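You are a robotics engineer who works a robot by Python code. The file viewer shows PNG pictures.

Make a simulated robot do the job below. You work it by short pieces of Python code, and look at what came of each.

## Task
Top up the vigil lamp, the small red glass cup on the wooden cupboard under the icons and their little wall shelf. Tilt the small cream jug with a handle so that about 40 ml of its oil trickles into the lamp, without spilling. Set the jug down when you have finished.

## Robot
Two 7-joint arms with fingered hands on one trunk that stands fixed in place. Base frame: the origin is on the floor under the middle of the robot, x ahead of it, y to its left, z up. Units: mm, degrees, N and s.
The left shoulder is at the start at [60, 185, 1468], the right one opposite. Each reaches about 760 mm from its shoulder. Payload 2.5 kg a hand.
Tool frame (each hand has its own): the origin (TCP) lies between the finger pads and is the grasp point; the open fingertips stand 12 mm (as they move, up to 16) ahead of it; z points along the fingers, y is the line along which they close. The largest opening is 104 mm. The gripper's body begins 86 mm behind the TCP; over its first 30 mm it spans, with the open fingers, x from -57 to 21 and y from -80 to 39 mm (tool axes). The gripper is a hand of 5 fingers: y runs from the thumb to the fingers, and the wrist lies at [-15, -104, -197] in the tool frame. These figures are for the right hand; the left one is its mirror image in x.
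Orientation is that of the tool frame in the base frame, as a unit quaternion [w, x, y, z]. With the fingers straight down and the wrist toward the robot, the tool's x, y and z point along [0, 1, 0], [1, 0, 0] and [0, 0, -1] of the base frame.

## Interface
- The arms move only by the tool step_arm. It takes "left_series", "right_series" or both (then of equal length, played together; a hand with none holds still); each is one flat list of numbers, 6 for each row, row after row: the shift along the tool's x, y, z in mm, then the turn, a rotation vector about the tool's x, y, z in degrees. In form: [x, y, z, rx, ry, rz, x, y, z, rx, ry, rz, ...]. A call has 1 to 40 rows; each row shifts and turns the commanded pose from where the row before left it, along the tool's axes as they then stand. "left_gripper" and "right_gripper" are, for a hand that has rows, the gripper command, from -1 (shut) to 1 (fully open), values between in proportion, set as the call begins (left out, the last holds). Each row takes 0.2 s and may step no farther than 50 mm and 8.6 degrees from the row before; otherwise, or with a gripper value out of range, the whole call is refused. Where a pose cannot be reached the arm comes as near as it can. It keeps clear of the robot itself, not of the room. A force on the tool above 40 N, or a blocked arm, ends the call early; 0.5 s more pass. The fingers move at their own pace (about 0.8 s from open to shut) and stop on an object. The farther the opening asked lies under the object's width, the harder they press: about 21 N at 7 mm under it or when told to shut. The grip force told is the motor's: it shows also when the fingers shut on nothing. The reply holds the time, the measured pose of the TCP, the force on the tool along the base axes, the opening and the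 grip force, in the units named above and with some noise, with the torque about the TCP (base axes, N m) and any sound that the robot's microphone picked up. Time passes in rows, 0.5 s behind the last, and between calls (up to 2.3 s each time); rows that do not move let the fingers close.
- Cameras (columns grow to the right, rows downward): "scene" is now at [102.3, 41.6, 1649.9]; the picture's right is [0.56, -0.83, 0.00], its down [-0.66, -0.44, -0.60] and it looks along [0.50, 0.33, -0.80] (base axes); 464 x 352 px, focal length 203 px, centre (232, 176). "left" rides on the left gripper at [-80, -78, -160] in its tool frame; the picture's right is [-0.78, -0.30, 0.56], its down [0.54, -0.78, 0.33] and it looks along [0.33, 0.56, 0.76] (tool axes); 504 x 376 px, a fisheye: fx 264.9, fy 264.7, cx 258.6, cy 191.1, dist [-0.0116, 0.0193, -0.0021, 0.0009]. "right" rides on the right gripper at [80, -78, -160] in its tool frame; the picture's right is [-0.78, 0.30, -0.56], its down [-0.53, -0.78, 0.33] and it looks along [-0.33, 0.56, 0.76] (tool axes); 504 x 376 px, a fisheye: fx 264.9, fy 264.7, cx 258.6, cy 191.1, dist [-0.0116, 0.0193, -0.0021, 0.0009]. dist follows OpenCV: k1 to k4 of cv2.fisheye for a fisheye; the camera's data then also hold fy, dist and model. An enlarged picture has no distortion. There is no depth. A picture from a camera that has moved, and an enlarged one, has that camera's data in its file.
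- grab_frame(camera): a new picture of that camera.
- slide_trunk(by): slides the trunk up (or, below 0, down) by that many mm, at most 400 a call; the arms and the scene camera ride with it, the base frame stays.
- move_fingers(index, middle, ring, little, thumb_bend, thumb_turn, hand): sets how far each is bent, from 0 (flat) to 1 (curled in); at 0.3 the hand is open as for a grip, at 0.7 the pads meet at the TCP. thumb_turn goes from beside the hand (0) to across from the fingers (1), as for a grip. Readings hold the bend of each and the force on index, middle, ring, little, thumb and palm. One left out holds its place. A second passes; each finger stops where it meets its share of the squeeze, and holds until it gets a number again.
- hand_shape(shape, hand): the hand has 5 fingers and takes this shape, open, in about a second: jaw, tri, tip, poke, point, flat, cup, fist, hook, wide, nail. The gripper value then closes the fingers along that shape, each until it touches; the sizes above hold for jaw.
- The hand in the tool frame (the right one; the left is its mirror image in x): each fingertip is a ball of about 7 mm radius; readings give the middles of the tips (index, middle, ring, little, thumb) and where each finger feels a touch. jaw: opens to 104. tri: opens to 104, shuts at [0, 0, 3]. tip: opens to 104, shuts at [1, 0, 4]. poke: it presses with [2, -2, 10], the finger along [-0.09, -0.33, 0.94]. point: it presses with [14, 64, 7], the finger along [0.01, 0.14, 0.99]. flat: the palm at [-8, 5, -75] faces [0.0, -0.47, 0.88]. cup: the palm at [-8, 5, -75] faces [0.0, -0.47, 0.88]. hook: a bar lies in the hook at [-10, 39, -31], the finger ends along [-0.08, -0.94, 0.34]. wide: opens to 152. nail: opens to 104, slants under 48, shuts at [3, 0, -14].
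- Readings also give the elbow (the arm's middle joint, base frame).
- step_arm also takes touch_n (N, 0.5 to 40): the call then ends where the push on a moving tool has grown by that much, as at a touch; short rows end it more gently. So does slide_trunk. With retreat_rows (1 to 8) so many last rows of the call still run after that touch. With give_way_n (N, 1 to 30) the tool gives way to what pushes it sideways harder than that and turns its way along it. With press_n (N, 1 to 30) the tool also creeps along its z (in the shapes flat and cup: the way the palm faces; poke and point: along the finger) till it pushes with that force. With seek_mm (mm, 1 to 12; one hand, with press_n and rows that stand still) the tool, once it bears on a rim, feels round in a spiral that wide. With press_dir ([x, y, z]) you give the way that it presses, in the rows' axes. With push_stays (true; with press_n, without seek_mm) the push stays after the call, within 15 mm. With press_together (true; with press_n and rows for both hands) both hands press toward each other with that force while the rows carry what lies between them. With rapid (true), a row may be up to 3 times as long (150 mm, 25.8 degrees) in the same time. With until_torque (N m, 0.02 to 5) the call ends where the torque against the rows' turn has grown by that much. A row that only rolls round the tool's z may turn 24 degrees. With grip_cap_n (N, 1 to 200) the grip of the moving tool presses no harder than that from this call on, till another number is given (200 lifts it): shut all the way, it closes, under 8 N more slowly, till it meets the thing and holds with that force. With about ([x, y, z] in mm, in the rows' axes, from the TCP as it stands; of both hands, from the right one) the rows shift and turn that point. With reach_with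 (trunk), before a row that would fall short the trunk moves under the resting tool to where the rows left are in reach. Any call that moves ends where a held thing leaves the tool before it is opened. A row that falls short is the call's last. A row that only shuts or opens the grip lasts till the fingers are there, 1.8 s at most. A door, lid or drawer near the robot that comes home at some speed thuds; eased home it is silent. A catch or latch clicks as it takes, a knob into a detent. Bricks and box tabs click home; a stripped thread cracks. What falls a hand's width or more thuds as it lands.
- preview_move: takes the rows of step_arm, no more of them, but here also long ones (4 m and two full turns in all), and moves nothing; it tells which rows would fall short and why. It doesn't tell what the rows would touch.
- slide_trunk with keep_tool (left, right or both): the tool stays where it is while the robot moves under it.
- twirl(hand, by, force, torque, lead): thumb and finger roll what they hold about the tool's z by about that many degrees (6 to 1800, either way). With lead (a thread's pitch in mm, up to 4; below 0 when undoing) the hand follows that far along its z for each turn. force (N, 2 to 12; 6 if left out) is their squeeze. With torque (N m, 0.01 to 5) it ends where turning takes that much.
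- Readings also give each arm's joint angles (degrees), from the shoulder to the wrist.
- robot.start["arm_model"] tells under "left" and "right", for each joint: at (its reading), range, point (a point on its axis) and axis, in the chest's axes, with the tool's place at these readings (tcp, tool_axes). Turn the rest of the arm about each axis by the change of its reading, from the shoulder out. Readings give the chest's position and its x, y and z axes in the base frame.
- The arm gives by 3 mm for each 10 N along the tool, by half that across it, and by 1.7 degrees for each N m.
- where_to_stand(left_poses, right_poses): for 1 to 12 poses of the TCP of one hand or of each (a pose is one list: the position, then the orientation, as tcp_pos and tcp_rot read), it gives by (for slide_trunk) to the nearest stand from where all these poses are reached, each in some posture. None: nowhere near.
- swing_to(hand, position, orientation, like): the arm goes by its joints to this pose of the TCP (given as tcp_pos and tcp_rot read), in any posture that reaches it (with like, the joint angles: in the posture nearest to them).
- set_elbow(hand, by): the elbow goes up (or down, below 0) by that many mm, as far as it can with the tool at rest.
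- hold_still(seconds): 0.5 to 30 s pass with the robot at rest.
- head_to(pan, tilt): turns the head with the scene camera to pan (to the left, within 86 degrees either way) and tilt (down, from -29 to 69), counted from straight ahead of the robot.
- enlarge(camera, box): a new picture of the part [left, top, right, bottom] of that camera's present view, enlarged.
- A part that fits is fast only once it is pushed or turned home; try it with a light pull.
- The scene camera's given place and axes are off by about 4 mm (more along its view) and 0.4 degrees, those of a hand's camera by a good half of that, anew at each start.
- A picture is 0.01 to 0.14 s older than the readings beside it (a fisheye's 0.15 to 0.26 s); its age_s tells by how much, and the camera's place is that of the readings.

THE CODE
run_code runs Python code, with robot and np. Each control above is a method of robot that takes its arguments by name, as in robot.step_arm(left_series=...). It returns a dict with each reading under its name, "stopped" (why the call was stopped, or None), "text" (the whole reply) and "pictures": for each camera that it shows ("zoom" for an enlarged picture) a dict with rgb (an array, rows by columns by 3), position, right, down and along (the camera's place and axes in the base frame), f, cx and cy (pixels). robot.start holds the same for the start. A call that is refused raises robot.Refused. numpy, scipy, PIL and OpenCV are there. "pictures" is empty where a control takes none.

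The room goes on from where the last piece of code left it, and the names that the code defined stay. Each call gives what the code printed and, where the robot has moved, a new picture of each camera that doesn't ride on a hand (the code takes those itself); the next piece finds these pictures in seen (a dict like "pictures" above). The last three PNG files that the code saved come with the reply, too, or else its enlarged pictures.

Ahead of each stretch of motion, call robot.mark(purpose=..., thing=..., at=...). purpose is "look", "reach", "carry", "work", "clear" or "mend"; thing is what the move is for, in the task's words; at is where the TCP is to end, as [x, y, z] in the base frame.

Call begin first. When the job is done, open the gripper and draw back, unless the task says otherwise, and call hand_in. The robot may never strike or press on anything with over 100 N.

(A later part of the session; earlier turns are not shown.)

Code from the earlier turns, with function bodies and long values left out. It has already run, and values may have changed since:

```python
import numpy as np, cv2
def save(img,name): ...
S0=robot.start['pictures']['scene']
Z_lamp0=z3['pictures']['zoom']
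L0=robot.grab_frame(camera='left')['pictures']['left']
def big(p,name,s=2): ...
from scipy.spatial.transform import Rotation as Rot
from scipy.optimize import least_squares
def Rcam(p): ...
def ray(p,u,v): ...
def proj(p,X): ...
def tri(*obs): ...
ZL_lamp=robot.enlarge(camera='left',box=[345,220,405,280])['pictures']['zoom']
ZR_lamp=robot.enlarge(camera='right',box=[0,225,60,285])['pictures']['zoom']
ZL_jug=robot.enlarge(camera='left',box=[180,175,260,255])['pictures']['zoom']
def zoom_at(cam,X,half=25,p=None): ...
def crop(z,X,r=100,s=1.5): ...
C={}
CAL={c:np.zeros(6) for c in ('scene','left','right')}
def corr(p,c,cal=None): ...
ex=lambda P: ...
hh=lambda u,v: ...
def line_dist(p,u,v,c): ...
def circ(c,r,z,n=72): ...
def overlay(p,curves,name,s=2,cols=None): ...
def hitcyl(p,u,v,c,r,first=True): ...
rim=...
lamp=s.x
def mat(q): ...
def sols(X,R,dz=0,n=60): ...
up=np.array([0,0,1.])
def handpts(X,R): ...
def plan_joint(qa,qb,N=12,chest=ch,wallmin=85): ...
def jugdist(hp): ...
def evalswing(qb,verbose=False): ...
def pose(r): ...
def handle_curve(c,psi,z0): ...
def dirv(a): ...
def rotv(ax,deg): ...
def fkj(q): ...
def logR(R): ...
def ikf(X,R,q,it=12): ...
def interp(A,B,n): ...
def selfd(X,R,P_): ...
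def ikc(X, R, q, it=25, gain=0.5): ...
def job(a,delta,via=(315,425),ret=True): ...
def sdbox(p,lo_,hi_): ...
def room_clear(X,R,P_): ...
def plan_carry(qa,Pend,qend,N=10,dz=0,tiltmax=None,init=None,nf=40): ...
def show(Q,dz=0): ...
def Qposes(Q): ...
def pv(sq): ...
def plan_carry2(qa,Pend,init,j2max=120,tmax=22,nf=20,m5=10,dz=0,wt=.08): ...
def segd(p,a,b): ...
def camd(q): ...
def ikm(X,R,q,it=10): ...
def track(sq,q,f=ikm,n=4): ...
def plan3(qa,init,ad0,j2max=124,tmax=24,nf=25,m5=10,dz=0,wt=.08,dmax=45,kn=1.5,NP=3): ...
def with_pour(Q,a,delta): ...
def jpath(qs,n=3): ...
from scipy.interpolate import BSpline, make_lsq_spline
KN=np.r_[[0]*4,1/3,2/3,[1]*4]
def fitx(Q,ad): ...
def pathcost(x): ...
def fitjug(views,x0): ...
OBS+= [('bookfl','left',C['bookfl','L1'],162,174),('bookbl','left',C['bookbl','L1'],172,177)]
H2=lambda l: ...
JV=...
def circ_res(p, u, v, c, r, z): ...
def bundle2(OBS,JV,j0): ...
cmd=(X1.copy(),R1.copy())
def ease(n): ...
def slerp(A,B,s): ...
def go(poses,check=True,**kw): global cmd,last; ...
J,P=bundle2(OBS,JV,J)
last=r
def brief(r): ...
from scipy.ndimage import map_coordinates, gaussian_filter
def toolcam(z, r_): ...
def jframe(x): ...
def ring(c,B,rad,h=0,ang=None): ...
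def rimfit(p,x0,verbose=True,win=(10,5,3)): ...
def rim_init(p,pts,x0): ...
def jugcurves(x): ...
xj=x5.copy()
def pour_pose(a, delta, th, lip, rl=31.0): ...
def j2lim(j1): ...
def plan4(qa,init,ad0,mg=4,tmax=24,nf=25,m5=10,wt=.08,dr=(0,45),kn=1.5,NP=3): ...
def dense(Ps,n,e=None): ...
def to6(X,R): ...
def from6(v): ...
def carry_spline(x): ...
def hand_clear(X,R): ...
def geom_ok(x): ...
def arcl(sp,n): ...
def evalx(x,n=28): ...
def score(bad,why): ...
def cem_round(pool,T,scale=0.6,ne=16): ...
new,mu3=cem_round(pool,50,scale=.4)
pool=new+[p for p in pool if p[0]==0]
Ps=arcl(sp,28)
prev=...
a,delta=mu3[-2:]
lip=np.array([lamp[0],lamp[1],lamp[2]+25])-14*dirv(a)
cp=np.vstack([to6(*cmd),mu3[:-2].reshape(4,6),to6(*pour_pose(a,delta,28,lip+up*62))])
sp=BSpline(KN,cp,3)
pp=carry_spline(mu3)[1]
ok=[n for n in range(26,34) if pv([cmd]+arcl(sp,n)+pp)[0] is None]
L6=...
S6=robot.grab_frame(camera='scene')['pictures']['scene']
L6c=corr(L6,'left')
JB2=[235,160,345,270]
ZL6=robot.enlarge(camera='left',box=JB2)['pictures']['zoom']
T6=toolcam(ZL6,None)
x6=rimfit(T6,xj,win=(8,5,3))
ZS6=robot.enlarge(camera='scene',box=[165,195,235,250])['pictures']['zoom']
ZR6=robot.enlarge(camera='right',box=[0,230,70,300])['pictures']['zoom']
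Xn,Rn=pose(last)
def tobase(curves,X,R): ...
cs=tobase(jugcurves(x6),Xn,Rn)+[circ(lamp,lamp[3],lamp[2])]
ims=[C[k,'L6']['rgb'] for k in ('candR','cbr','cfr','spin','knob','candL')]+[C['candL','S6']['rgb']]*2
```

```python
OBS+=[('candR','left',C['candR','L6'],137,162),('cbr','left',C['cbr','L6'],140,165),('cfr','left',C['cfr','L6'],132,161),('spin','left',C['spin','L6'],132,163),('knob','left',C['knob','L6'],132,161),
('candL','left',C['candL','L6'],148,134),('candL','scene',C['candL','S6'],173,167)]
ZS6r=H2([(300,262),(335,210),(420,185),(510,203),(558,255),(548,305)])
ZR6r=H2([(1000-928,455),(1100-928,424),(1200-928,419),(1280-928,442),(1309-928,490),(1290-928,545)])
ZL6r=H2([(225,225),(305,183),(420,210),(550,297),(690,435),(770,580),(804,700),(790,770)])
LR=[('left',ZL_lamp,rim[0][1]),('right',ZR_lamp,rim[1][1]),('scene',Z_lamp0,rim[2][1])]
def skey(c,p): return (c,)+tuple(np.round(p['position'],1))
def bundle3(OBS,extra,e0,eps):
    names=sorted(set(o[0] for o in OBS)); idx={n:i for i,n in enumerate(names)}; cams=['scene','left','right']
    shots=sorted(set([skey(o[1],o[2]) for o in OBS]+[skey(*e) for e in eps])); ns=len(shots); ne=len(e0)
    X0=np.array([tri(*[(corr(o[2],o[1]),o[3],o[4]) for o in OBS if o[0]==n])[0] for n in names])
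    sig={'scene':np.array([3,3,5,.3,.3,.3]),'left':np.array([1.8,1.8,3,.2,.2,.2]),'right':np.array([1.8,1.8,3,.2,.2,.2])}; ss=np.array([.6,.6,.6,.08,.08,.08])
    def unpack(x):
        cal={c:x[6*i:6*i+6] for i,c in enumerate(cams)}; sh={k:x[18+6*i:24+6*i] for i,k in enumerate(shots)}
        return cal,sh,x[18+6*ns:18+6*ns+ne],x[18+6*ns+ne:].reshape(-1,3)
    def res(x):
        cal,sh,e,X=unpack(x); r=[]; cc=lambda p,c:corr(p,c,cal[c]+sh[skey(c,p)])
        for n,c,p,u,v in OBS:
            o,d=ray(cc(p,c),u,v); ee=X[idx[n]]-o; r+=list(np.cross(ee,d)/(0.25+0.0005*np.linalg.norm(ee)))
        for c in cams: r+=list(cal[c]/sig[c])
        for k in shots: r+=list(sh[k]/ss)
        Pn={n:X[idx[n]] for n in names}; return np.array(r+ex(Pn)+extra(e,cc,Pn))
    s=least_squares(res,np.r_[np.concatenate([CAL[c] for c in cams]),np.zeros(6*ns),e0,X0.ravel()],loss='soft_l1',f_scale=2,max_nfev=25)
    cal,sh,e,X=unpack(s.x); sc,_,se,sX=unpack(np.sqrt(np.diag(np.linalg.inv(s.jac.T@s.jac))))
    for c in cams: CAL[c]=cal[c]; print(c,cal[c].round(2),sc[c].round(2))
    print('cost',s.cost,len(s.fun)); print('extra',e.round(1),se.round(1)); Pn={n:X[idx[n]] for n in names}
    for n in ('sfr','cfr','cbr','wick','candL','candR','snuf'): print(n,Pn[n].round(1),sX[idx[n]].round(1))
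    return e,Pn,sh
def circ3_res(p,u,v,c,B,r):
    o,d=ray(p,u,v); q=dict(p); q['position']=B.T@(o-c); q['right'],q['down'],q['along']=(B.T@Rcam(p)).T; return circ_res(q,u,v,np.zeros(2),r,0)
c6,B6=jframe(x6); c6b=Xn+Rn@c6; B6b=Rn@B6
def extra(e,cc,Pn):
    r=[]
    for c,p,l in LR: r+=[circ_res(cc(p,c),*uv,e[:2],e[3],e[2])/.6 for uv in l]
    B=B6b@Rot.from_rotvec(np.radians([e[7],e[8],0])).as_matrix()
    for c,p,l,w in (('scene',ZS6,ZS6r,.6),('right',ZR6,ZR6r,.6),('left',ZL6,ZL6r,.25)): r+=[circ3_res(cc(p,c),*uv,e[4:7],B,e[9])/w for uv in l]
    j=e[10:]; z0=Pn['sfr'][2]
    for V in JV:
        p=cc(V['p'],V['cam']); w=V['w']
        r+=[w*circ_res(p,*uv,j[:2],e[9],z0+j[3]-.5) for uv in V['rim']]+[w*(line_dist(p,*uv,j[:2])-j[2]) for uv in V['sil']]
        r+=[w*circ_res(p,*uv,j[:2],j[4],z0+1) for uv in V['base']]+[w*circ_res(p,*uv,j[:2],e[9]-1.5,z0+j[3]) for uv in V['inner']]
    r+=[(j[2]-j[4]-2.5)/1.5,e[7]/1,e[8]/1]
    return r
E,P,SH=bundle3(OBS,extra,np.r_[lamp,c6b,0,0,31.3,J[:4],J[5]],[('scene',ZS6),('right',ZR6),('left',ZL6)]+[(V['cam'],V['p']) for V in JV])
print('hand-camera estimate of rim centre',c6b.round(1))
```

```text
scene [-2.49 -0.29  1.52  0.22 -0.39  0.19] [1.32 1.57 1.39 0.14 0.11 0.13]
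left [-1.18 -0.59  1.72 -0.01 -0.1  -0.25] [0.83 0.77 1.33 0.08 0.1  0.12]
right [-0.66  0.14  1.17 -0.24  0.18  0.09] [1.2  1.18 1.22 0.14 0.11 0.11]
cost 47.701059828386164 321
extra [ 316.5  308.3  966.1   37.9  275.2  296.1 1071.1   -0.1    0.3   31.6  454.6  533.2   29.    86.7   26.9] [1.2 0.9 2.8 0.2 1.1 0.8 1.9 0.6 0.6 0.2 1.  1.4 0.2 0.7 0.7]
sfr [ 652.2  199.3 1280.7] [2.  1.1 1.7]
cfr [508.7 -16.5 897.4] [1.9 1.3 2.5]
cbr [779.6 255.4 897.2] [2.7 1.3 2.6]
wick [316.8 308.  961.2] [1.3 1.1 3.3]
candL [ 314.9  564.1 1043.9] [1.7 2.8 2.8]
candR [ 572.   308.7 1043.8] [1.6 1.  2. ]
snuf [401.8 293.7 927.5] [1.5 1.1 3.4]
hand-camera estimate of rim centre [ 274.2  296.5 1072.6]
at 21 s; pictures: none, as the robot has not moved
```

```python
lamp=E[:4].copy(); ZT=P['cfr'][2]
w0=robot.hold_still(seconds=5); brief(w0)
Xn,Rn=pose(w0); print(w0.keys())
T6=toolcam(ZL6,None); x6=rimfit(T6,x6,win=(4,3,2)); c6,B6=jframe(x6)
RIN=27.0
def oil_pts(p,uvs,c,B,ri):
    out=[]
    for uv in uvs:
        o,d=ray(p,*uv); o2=B.T@(o-c); d2=B.T@d; A=d2[:2]@d2[:2]; Bq=o2[:2]@d2[:2]; Cq=o2[:2]@o2[:2]-ri*ri
        t=(-Bq+np.sqrt(max(Bq*Bq-A*Cq,0)))/A; out.append(o2+t*d2)
    return np.array(out)
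def level(p,uvs,c,B,g,ri):
    # depth below the rim centre at which the oil plane cuts the jug's axis; g = up in the same frame as B
    q=oil_pts(p,uvs,c,B,ri); gj=B.T@g; return q@gj/gj[2]
oL=H2([(262,418),(310,428),(355,445),(420,492),(465,548),(495,605),(512,665),(518,725)])
oS=H2([(345,305),(380,283),(430,272),(480,281),(515,312)]); oR=H2([(1080-928,510),(1160-928,486),(1220-928,483),(1265-928,497)])
Bb=B6b@Rot.from_rotvec(np.radians([E[7],E[8],0])).as_matrix(); cc=lambda p,c:corr(p,c,CAL[c]+SH[skey(c,p)])
print('tilt',np.degrees(np.arccos((Rn@B6)[2,2])))
for ri in (25.5,26.5,27.5,28.5):
    print(ri,'hand',level(T6,oL,c6,B6,Rn.T@up,ri).round(1),'scene',level(cc(ZS6,'scene'),oS,E[4:7],Bb,up,ri).round(1),'right',level(cc(ZR6,'right'),oR,E[4:7],Bb,up,ri).round(1))
    print('   start picture',[round(float(hitcyl(corr(ZL_jug,'left'),*uv,E[10:12],ri,False)[2]-P['sfr'][2]-E[13]+1),1) for uv in [(165,175),(135,205),(119,248)]])
Zr=robot.enlarge(camera='left',box=[250,185,310,245])['pictures']['zoom']; big(Zr,'a.png')
```

```text
t: 25.9
left_tcp_pos: [254.5, 292.5, 1051.7]
left_tcp_rot: [0.413, 0.135, 0.869, -0.235]
left_wrist_force: [0.0, -0.8, -1.6]
left_mean force: [0.24, -0.04, -1.99]
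left_moment: [0.0, -0.02, -0.01]
left_width: 51.4
left_grip_force: 13.8
left_shape: fingers
left_bend: [0.44, 0.44, 0.47, 0.44, 0.64, 1.0]
left_finger forces: [4.4, 5.5, 4.4, 0.0, 13.6, 0.0]
left_fingertips: [[-8.6, 37.9, 7.4], [14.1, 36.5, 9.2], [34.1, 34.4, 4.4], [44.7, 43.2, -13.4], [-0.1, -27.7, 6.2]]
left_touch: [[-9.5, 33.0, 1.7], [13.4, 32.1, 8.7], [32.7, 30.9, 5.7], -, [0.8, -24.4, 6.3]]
left_joint angles: [-53.3, 4.3, 24.4, 116.3, -122.4, 20.0, -137.9]
left_elbow: [-143.5, 212.5, 1293.9]
trunk travel left (down, up): [-863.0, 77.0]
chest position: [-0.5, 0.5, 1467.1]
dict_keys(['stopped', 'text', 't', 'left_tcp_pos', 'left_tcp_rot', 'left_wrist_force', 'left_mean force', 'left_moment', 'left_width', 'left_grip_force', 'left_shape', 'left_bend', 'left_finger forces', 'left_fingertips', 'left_touch', 'left_joint angles', 'left_elbow', 'right_tcp_pos', 'right_tcp_rot', 'right_wrist_force', 'right_mean force', 'right_moment', 'right_width', 'right_grip_force', 'right_shape', 'right_bend', 'right_finger forces', 'right_fingertips', 'right_joint angles', 'right_elbow', 'trunk travel left (down, up)', 'chest position', 'chest axes', 'head pan, tilt', 'pictures'])
rim [-27.83   6.48   0.17  -2.08  -1.98] rms 0.05
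tilt 27.67005178660664
25.5 hand [-34.7 -35.  -35.1 -35.2 -35.3 -35.1 -35.  -34.8] scene [-29.1 -32.6 -35.  -35.5 -35.2] right [-36.8 -36.1 -33.3 -26. ]
   start picture [-33.0, -32.5, -32.3]
26.5 hand [-36.3 -36.4 -36.3 -36.3 -36.4 -36.2 -36.2 -36.2] scene [-31.1 -34.  -36.3 -36.9 -37.5] right [-38.8 -38.3 -36.1 -32.2]
   start picture [-34.2, -33.3, -33.2]
27.5 hand [-37.8 -37.7 -37.5 -37.4 -37.5 -37.3 -37.4 -37.5] scene [-33.  -35.4 -37.6 -38.4 -39.6] right [-40.8 -40.5 -38.9 -37.2]
   start picture [-35.4, -34.1, -34.1]
28.5 hand [-39.3 -39.  -38.7 -38.5 -38.6 -38.5 -38.6 -38.8] scene [-34.9 -36.9 -38.8 -39.8 -41.6] right [-42.8 -42.6 -41.6 -41.4]
   start picture [-36.5, -35.0, -35.0]
at 26 s; pictures: scene, a.png
```

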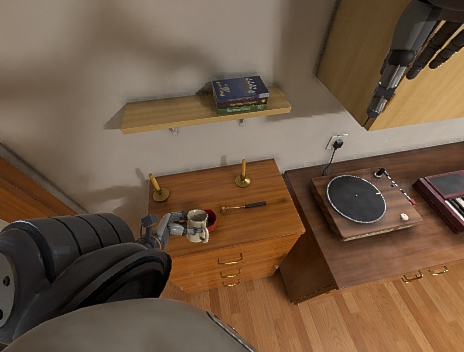

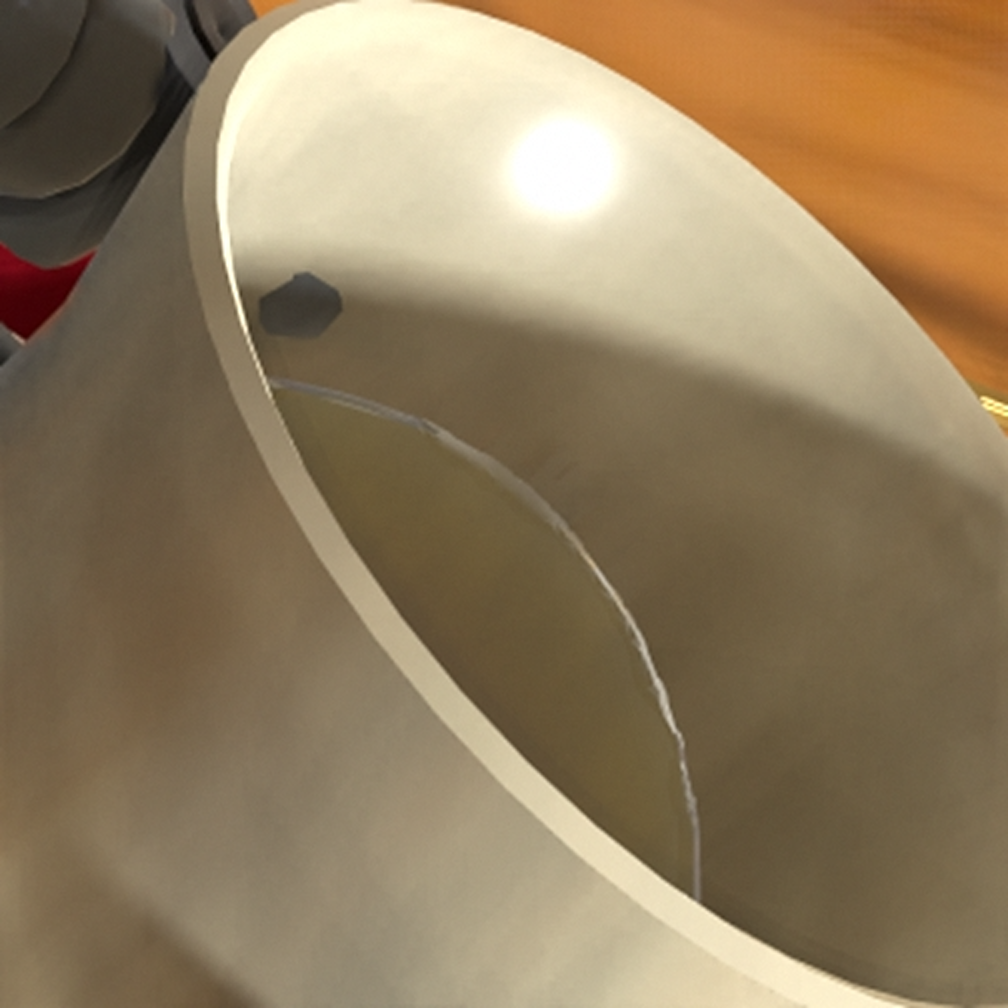

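```python
RO,RI,RB=31.6,29.3,26.7
def rimfit(p,x0,verbose=True,win=(6,3,2)):
    g=gaussian_filter(p['rgb'].astype(float),(0.8,0.8,0)); x=np.array(x0,float); ang=np.arange(0,360,4.)
    for w in win:
        c,B=jframe(x); camj=B.T@(p['position']-c); ca=np.degrees(np.arctan2(camj[1],camj[0])); da=np.abs((ang-ca+180)%360-180)
        side=np.where(da>100,1,np.where(da<60,-1,0)); A=ang[side!=0]; S=side[side!=0]; rad=np.where(S>0,RO,RI)
        Pw=ring(c,B,rad,0,A); uv=proj(p,Pw); t=proj(p,ring(c,B,rad,0,A+1))-uv; t/=np.linalg.norm(t,axis=1)[:,None]
        n=np.c_[t[:,1],-t[:,0]]; n*=np.sign(((uv-proj(p,c))*n).sum(1))[:,None]; sc=p['f']/((Pw-p['position'])@Rcam(p)[:,2]); U=[]
        for i in range(len(A)):
            s=np.arange(-w,w+.01,.25); pts=uv[i]+s[:,None]*n[i]
            v=np.array([map_coordinates(g[:,:,k],[pts[:,1],pts[:,0]],order=1) for k in range(3)]); gr=np.gradient(v,axis=1)
            U.append(pts[np.linalg.norm(gr,axis=0).argmax()])
        U=np.array(U)
        s=least_squares(lambda x:((proj(p,ring(*jframe(x),rad,0,A))-U)*n).sum(1)/sc,x,loss='soft_l1',f_scale=.1); x=s.x
    if verbose: print('rim',x.round(2),'rms',np.sqrt(np.median(s.fun**2)).round(2))
    return x
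x6=rimfit(T6,x6); c6,B6=jframe(x6)
print('rim centre in base',(Xn+Rn@c6).round(1),'bundle',E[4:7].round(1),'tilt',np.degrees(np.arccos((Rn@B6)[2,2])).round(2))
lv0=level(T6,oL,c6,B6,Rn.T@up,RB); print(lv0.round(1)); h0=lv0.mean()
DEP=83.
gx,gy,gz=np.meshgrid(np.arange(-29.75,30,.5),np.arange(.25,30,.5),np.arange(-DEP+.125,0,.25),indexing='ij')
rin=np.interp(gz,[-DEP,-DEP+4,-12,0],[RB-2.5,RB,RB,RI]); ins=gx**2+gy**2<rin**2; VX,VZ=gx[ins],gz[ins]
def vol(th,hax): return (VZ<hax+VX*np.tan(np.radians(th))).sum()*.5*.5*.25*2/1000
V0=vol(27.7,h0); print('V0',V0)
for th in range(48,68): print(th,round(V0-vol(th,-RI*np.tan(np.radians(th))),1),end=' | ')
xj=x6.copy(); cJ,BJ=jframe(xj); cJ=cJ+Rn.T@(E[4:7]-(Xn+Rn@c6))*.5; axis_t=BJ[:,2].copy()
print('\nnow',to6(*cmd).round(1))
FING=[]
for tip in last['left_fingertips'][:4]:
    tip=np.array(tip); kn=[tip,tip+[0,9,-16],np.array([tip[0]*.9,56,tip[2]-38]),np.array([tip[0]*.85,45,-75])]
    for A_,B_ in zip(kn[:-1],kn[1:]): FING+=[A_+(B_-A_)*s for s in (0,.33,.66)]
FING=np.array(FING)
def lamp_d(Pw):
    dr=np.linalg.norm(Pw[:,:2]-lamp[:2],axis=1)-lamp[3]; dz_=Pw[:,2]-lamp[2]
    return np.where((dr>0)&(dz_>0),np.hypot(dr,dz_),np.maximum(dr,dz_))
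def pour_clear(X,R):
    jp=np.vstack([ring(cJ,BJ,np.interp(hz,[-86,-12,0],[29,29,RO]),hz) for hz in np.arange(-86,1,2.)]); jw=X+jp@R.T; fw=X+FING@R.T
    rimw=X+ring(cJ,BJ,RO)@R.T; lipw=rimw[rimw[:,2].argmin()]
    return lamp_d(jw).min(),lamp_d(fw).min()-8,(np.linalg.norm(fw[:,:2]-lipw[:2],axis=1)-8).min(),min(jw[:,2].min(),fw[:,2].min()-8)-ZT
for a_,d_ in ((14,44),(0,30),(-10,20)):
    for th,hl in ((40,42),(50,32),(56,28),(63,24)):
        lip=np.array([*lamp[:2],lamp[2]+hl])-10*dirv(a_)+7*dirv(a_+90)
        print(a_,d_,th,hl,np.round(pour_clear(*pour_pose(a_,d_,th,lip)),0))
```

```text
rim [-27.67   7.54   1.74  -1.93  -2.37] rms 0.04
rim centre in base [ 276.1  296.9 1070.1] bundle [ 275.2  296.1 1071.1] tilt 27.3
[-37.1 -37.2 -37.1 -37.1 -37.2 -37.  -36.9 -36.8]
V0 101.92125
48 -10.4 | 49 -7.8 | 50 -5.1 | 51 -2.2 | 52 0.7 | 53 3.8 | 54 7.1 | 55 10.5 | 56 14.0 | 57 17.7 | 58 21.5 | 59 25.2 | 60 29.0 | 61 32.8 | 62 36.6 | 63 40.3 | 64 44.0 | 65 47.6 | 66 51.1 | 67 54.6 | 
now [ 255.5  292.2 1050.5  -29.3   25.9    7.6]
14 44 40 42 [ 8. 17. 21. 46.]
14 44 50 32 [ 9. 17. 22. 47.]
14 44 56 28 [10. 17. 22. 50.]
14 44 63 24 [11. 15. 22. 55.]
0 30 40 42 [ 8. 25. 28. 46.]
0 30 50 32 [ 9. 25. 28. 47.]
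0 30 56 28 [10. 23. 28. 50.]
0 30 63 24 [11. 22. 28. 55.]
-10 20 40 42 [ 8. 30. 32. 46.]
-10 20 50 32 [ 9. 29. 32. 47.]
-10 20 56 28 [10. 28. 32. 50.]
-10 20 63 24 [11. 27. 31. 55.]
at 26 s; pictures: none, as the robot has not moved
```

```python
PA,PD=15.,44.
def lip_at(th): return np.array([*lamp[:2],lamp[2]+np.interp(th,[27,34,40,50,56,63,67],[88,60,45,33,29,25,24])])-np.interp(th,[27,45],[12,10])*dirv(PA)+np.interp(th,[27,45],[0,7])*dirv(PA+90)
PP=lambda th:pour_pose(PA,PD,th,lip_at(th))
print(to6(*PP(27)).round(1),to6(*cmd).round(1))
ths=[28.5,31,34,37,40,43,45.5,47.5,49,50.2,51.2]+list(np.arange(52,58.01,.5))
path=[PP(t) for t in ths]
print(pv([cmd]+path+[PP(t) for t in (60,62,64,66,60,54,48,42,36,30)]))
ql=np.array(w0['left_joint angles']); ch=np.array(w0['chest position'])
for t,(q,e) in zip((34,43,52,58,63,66),track([cmd]+[PP(t) for t in (34,43,52,58,63,66)],ql,n=4)): print(t,q.round(0),round(e,1))
print('min clearances',np.min([pour_clear(*p) for p in path],axis=0).round(1))
```

```text
[ 257.1  294.2 1049.2  -29.    26.1    7. ] [ 255.5  292.2 1050.5  -29.3   25.9    7.6]
(None, 'every row is in reach')
34 [ -47.    2.   28.  114. -133.   31. -132.] 0.0
43 [ -42.    2.   30.  115. -142.   46. -124.] 0.0
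52 [ -37.    5.   30.  116. -147.   60. -116.] 0.0
58 [ -33.    8.   30.  116. -149.   69. -112.] 0.2
63 [ -30.   11.   29.  115. -150.   77. -109.] 0.2
66 [ -28.   13.   28.  115. -150.   81. -107.] 0.1
min clearances [ 9.6 17.3 19.6 48. ]
at 26 s; pictures: scene
```

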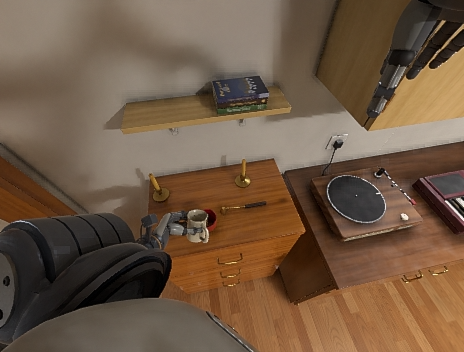

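```python
ths=[28.5,31,34,37,40,43,45.5,47.5,49,50.2,51.2]+list(np.arange(52,56.01,.5))
path=[PP(t) for t in ths]
robot.mark(purpose='work',thing='oil from the jug into the vigil lamp',at=[float(v) for v in PP(63)[0]])
r=go(path)
def look(tag):
    zl=robot.enlarge(camera='left',box=[225,150,355,280])['pictures']['zoom']
    zs_=robot.enlarge(camera='scene',box=[170,195,240,248])['pictures']['zoom']
    zr=robot.enlarge(camera='right',box=[0,225,60,285])['pictures']['zoom']
    big(zl,'a.png'); big(zs_,'b.png'); big(zr,'c.png'); return zl,zs_,zr
V7=look('7')
```

```text
err [-0.3 -1.1 -0.2] [ 0.18 -0.27  0.13]
t: 30.1
left_tcp_pos: [260.5, 301.4, 1014.4]
left_tcp_rot: [0.201, 0.05, 0.928, -0.309]
left_wrist_force: [-0.8, 0.4, -2.1]
left_moment: [0.03, 0.0, 0.02]
left_width: 51.4
left_grip_force: 13.8
left_shape: fingers
left_bend: [0.44, 0.44, 0.47, 0.44, 0.64, 1.0]
left_finger forces: [4.8, 5.4, 4.3, 0.0, 13.5, 0.0]
left_fingertips: [[-9.9, 37.1, 6.9], [14.1, 36.5, 9.2], [34.1, 34.4, 4.4], [44.7, 43.2, -13.4], [-0.1, -27.7, 6.2]]
left_touch: [[-9.3, 33.0, 1.5], [13.8, 33.1, 9.1], [32.9, 31.4, 4.6], -, [-0.2, -22.9, 6.0]]
left_joint angles: [-39.4, 15.3, 24.3, 116.6, -147.5, 60.6, -103.7]
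left_elbow: [-89.7, 263.1, 1258.4]
left joints allow a turn about the tool's z of: [40.0, -310.0]
trunk travel left (down, up): [-863.0, 77.0]
chest position: [-0.5, 0.5, 1467.4]
at 31 s; pictures: scene, a.png, b.png, c.png
```

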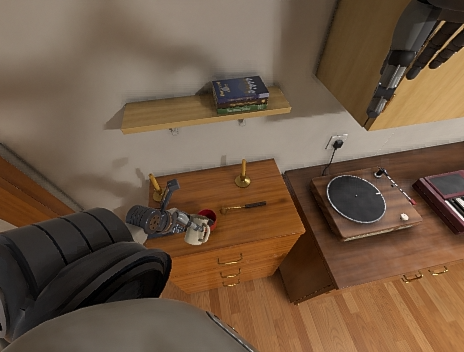

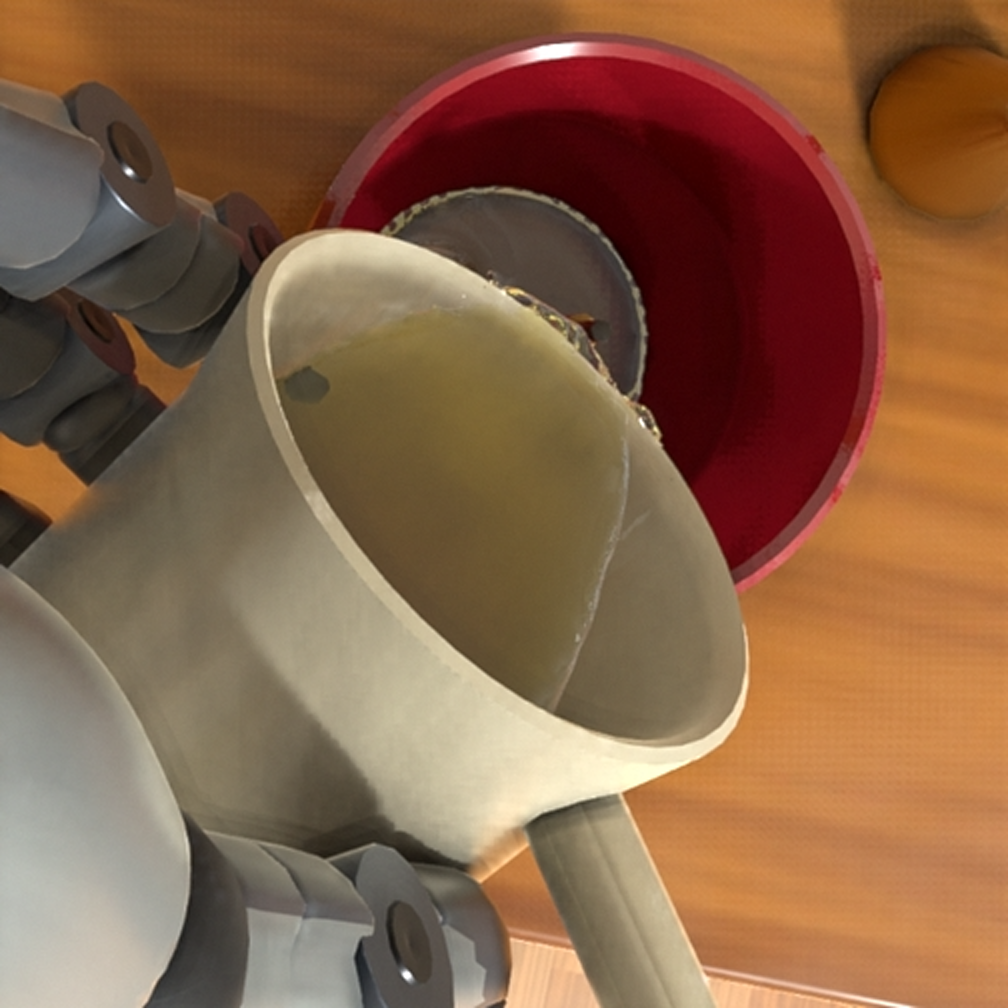

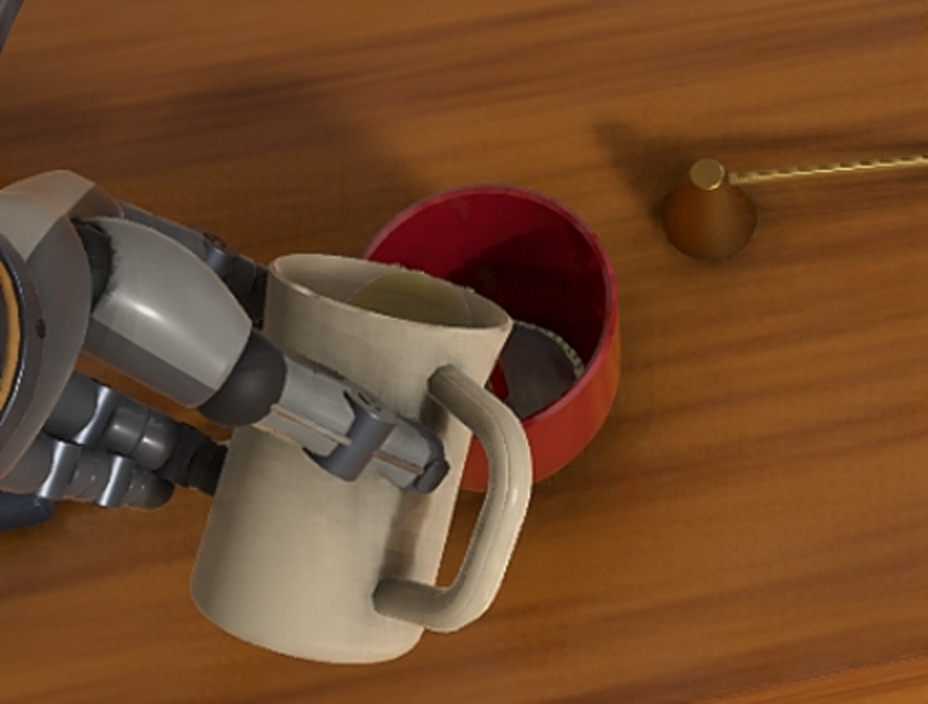

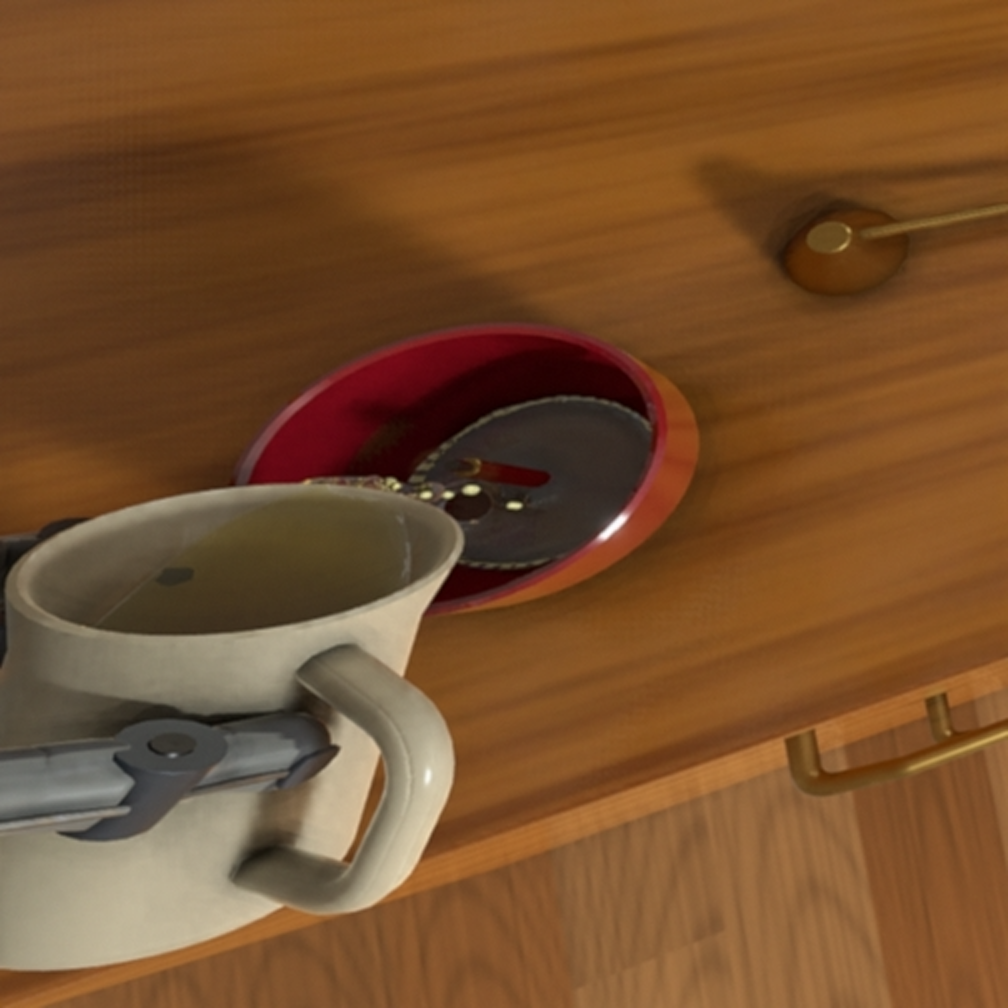

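```python
r8=robot.grab_frame(camera='left'); print(r8['text'][:300])
V8=look('8'); T8=toolcam(V8[0],None); T7=toolcam(V7[0],None)
x7=rimfit(T7,xj); x8=rimfit(T8,xj); c8,B8=jframe(x8); Xn,Rn=pose(last)
print('tilt',np.degrees(np.arccos((Rn@B8)[2,2])).round(2))
c7,B7=jframe(x7)
o7=H2([(300,368),(350,340),(410,318),(627,480),(612,550),(590,620),(562,690)])
lv=level(T7,o7,c7,B7,Rn.T@up,RB); print(lv.round(1), oil_pts(T7,o7,c7,B7,RB)[:,2].round(0))
```

```text
taken
rim [-27.87   7.51   1.32  -2.01  -2.73] rms 0.05
rim [-27.92   7.45   1.13  -2.02  -2.68] rms 0.04
tilt 55.53
[-41.8 -39.3 -37.6 -36.3 -37.9 -38.7 -38.5] [-17. -12.  -6.  -3.  -9. -16. -22.]
at 33 s; pictures: a.png, b.png, c.png
```

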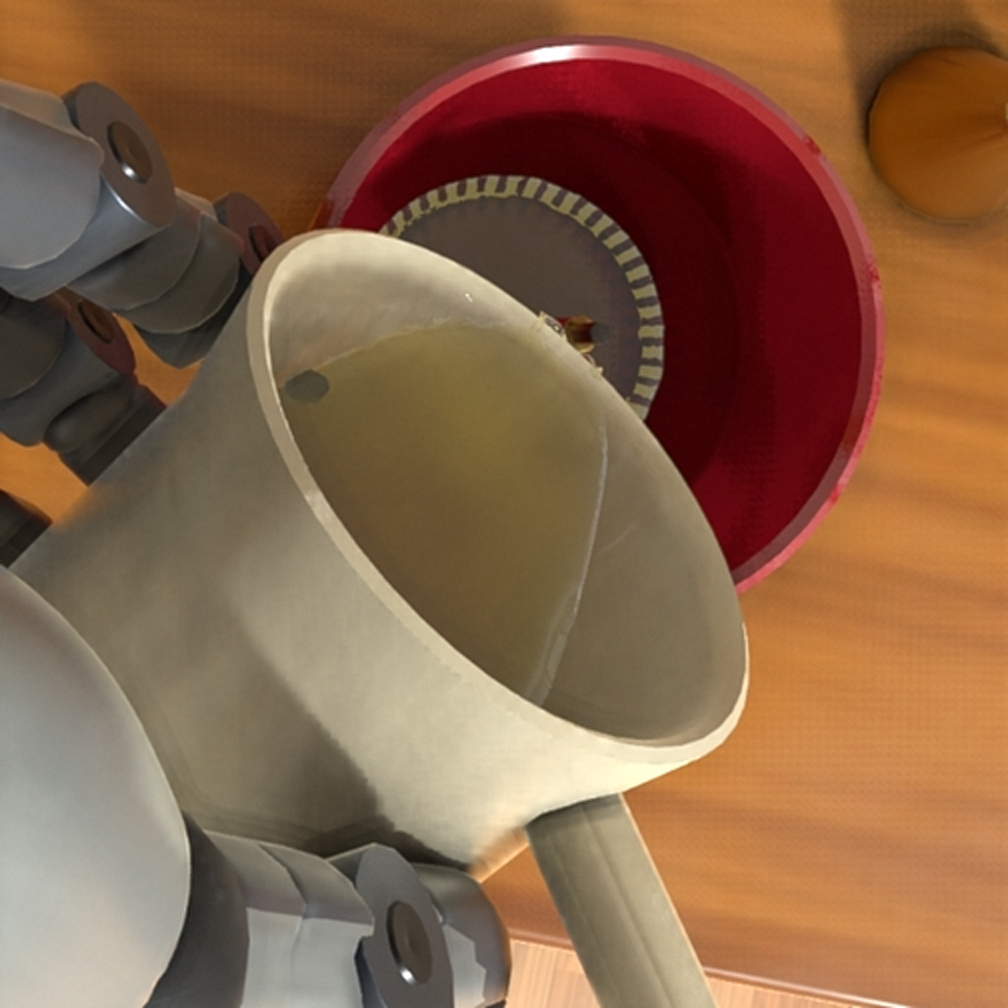

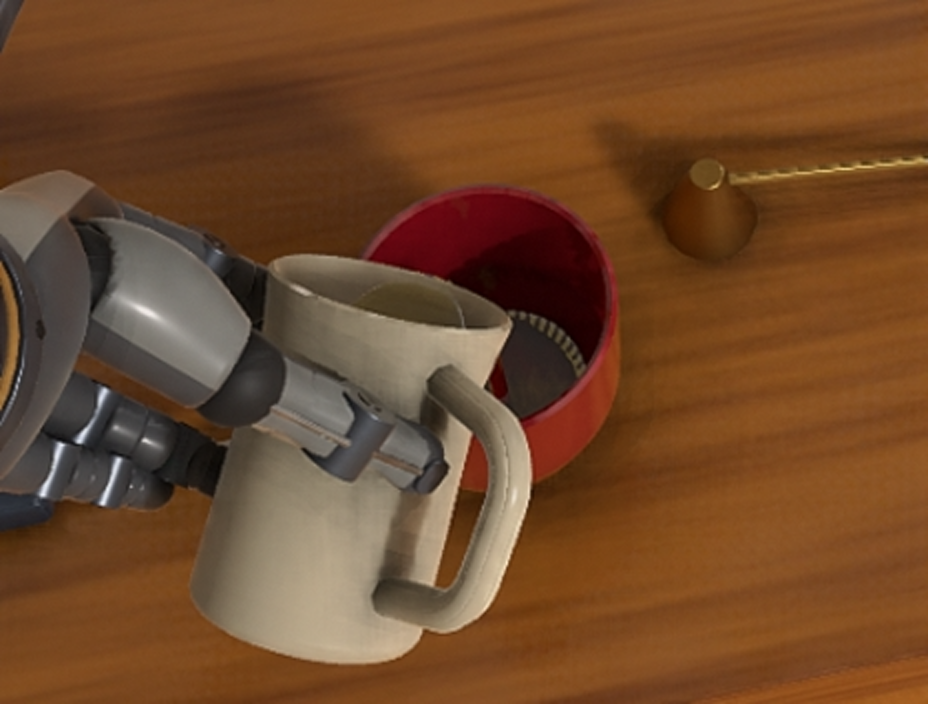

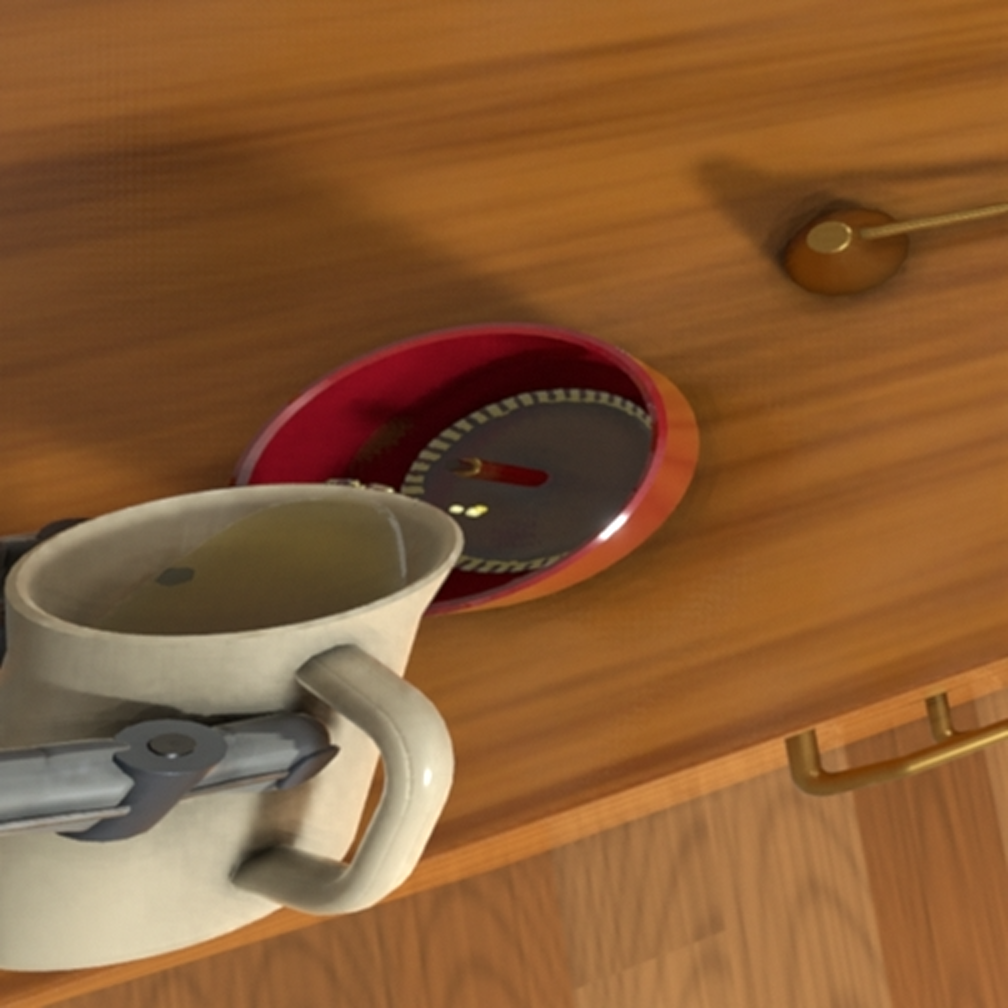

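```python
def rprof(z): return np.interp(z,[-DEP,-DEP+4,-12,0,50],[RB-2.5,RB,RB,RI,RI])
def oil_pts2(p,uvs,c,B):
    out=[]
    for uv in uvs:
        o,d=ray(p,*uv); o2=B.T@(o-c); d2=B.T@d; t=np.arange(100,320,.02); q=o2+t[:,None]*d2
        i=np.where((np.hypot(q[:,0],q[:,1])<rprof(q[:,2]))&(q[:,2]>-DEP))[0][-1]; out.append(q[i])
    return np.array(out)
def level2(p,uvs,x,R):
    c,B=jframe(x); q=oil_pts2(p,uvs,c,B); gj=B.T@R.T@up; th=np.degrees(np.arccos(gj[2])); return q@gj/gj[2],th
o8=H2([(300,372),(350,352),(410,330),(450,322),(604,430),(601,500),(585,580),(562,645),(540,695)])
for p,o,x in ((T7,o7,x7),(T8,o8,x8)):
    lv,th=level2(p,o,x,Rn); print(lv.round(1),round(th,2),'lip',round(-RI*np.tan(np.radians(th)),1),'poured',round(V0-vol(th,np.median(lv)),1))
# lamp: refit per-picture offsets from the rim, then the oil circle
def lampfit(views):
    # views: (cam, picture, rim points, oil points)
    def res(x):
        r=[]
        for i,(c,p,rp,op) in enumerate(views):
            q=corr(p,c); off=np.r_[x[2+2*i:4+2*i]]; w=3 if np.linalg.norm(q['position']-lamp[:3])<400 else 1.5
            r+=[w*circ_res(q,*uv,lamp[:2]+off,lamp[3],lamp[2]) for uv in rp]+[w*circ_res(q,*uv,lamp[:2]+off,x[1],x[0]) for uv in op]
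        return r
    s=least_squares(res,np.r_[910,25,np.zeros(2*len(views))]); sd_=np.sqrt(np.diag(np.linalg.inv(s.jac.T@s.jac)))
    print('oil z, r',s.x[:2].round(2),sd_[:2].round(2),'offsets',s.x[2:].round(1),'rms',np.sqrt(np.mean(s.fun**2)).round(2)); return s.x[:2]
rimL=H2([(332,190),(420,90),(575,36),(700,57),(810,137),(872,250),(884,350),(850,480),(760,580)])
rimR=H2([(238,470),(300,392),(400,340),(500,323),(590,337),(650,380),(668,440),(630,525),(540,587)])
rimS_=H2([(365,252),(420,200),(495,185),(570,207),(615,270),(607,345),(560,405)])
l0=lampfit([('left',ZL_lamp,rim[0][1],[(207,245),(222,212),(260,197),(300,210),(325,255),(310,295),(270,307),(228,288)]),('right',ZR_lamp,rim[1][1],[(218,255),(240,222),(280,203),(315,202),(235,276),(270,283)])])
l7=lampfit([('left',V7[0],rimL,H2([(385,228),(430,198),(490,186),(560,202),(615,250),(645,315),(645,375)])),('right',V7[2],rimR,H2([(412,472),(455,430),(510,405),(570,396),(625,405),(470,566),(520,567)])),('scene',V7[1],rimS_,H2([(520,321),(555,334),(580,362)]))])
l8=lampfit([('left',V8[0],rimL,H2([(385,228),(430,192),(500,174),(570,190),(630,240),(660,310),(660,385)])),('right',V8[2],rimR,H2([(405,480),(440,432),(500,400),(570,388),(630,400),(470,573),(520,574)])),('scene',V8[1],rimS_,H2([(518,311),(555,325),(583,360)]))])
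def dv(a,b): return np.pi*(b[0]-a[0])*(a[1]**2+a[1]*b[1]+b[1]**2)/3000
print(dv(l0,l7),dv(l0,l8))
```

```text
[-41.8 -39.5 -40.6 -39.6 -38.9 -38.7 -38.5] 55.48 lip -42.6 poured 5.1
[-43.2 -42.4 -42.4 -42.6 -42.3 -42.3 -42.  -43.1 -43.6] 55.53 lip -42.7 poured 11.8
oil z, r [897.88  22.99] [1.57 0.21] offsets [ 0.8 -0.2 -0.3 -0.1] rms 1.25
oil z, r [903.42  24.88] [1.02 0.2 ] offsets [ 0.2 -0.4 -0.5  0.9  0.8  0.3] rms 1.14
oil z, r [908.54  25.99] [0.98 0.19] offsets [ 0.3 -0.4 -0.4  0.6  0.5  0.4] rms 0.89
9.963030116452932 20.09830577988454
at 33 s; pictures: none, as the robot has not moved
```

```python
path=[PP(t) for t in np.arange(56.4,62.01,.4)]
r=go(path)
V9a=look('9a')
w1=robot.hold_still(seconds=3); brief(w1)
V9=look('9')
```

```text
err [ 0.6 -0.8  1.2] [ 0.05 -0.19  0.14]
t: 39.0
left_tcp_pos: [263.6, 302.3, 1017.0]
left_tcp_rot: [0.154, 0.031, 0.933, -0.325]
left_wrist_force: [-0.8, -0.8, -1.1]
left_moment: [0.03, 0.0, 0.02]
left_width: 51.4
left_grip_force: 14.0
left_shape: fingers
left_bend: [0.44, 0.44, 0.47, 0.44, 0.64, 1.0]
left_finger forces: [4.8, 5.6, 4.4, 0.0, 13.5, 0.0]
left_fingertips: [[-9.9, 37.1, 6.9], [14.1, 36.5, 9.2], [34.1, 34.4, 4.4], [44.7, 43.2, -13.4], [-0.1, -27.7, 6.2]]
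left_touch: [[-9.6, 33.4, 2.6], [14.3, 33.0, 9.4], [33.0, 30.7, 5.8], -, [-0.5, -23.1, 6.0]]
left_joint angles: [-35.6, 19.0, 23.4, 115.9, -146.9, 69.8, -99.9]
left_elbow: [-72.4, 279.0, 1252.3]
left joints allow a turn about the tool's z of: [40.0, -310.0]
trunk travel left (down, up): [-863.0, 77.0]
chest position: [-0.5, 0.5, 1467.4]
t: 43.9
left_tcp_pos: [263.4, 302.5, 1016.9]
left_tcp_rot: [0.153, 0.031, 0.932, -0.326]
left_wrist_force: [0.3, 0.4, -0.5]
left_mean force: [-0.04, -0.03, -1.54]
left_moment: [0.01, -0.02, 0.01]
left_width: 51.4
left_grip_force: 14.3
left_shape: fingers
left_bend: [0.44, 0.44, 0.47, 0.44, 0.64, 1.0]
left_finger forces: [4.7, 5.5, 4.3, 0.1, 13.6, 0.0]
left_fingertips: [[-9.9, 37.1, 6.9], [14.1, 36.5, 9.2], [34.1, 34.4, 4.4], [44.7, 43.2, -13.4], [-0.1, -27.7, 6.2]]
left_touch: [[-10.6, 33.4, 2.2], [14.2, 33.2, 9.2], [33.5, 29.9, 4.3], -, [-0.3, -23.2, 5.8]]
left_joint angles: [-35.6, 19.0, 23.4, 115.9, -146.9, 69.8, -100.0]
left_elbow: [-72.4, 279.0, 1252.3]
trunk travel left (down, up): [-863.0, 77.0]
chest position: [-0.5, 0.5, 1467.4]
at 44 s; pictures: scene, a.png, b.png, c.png
```

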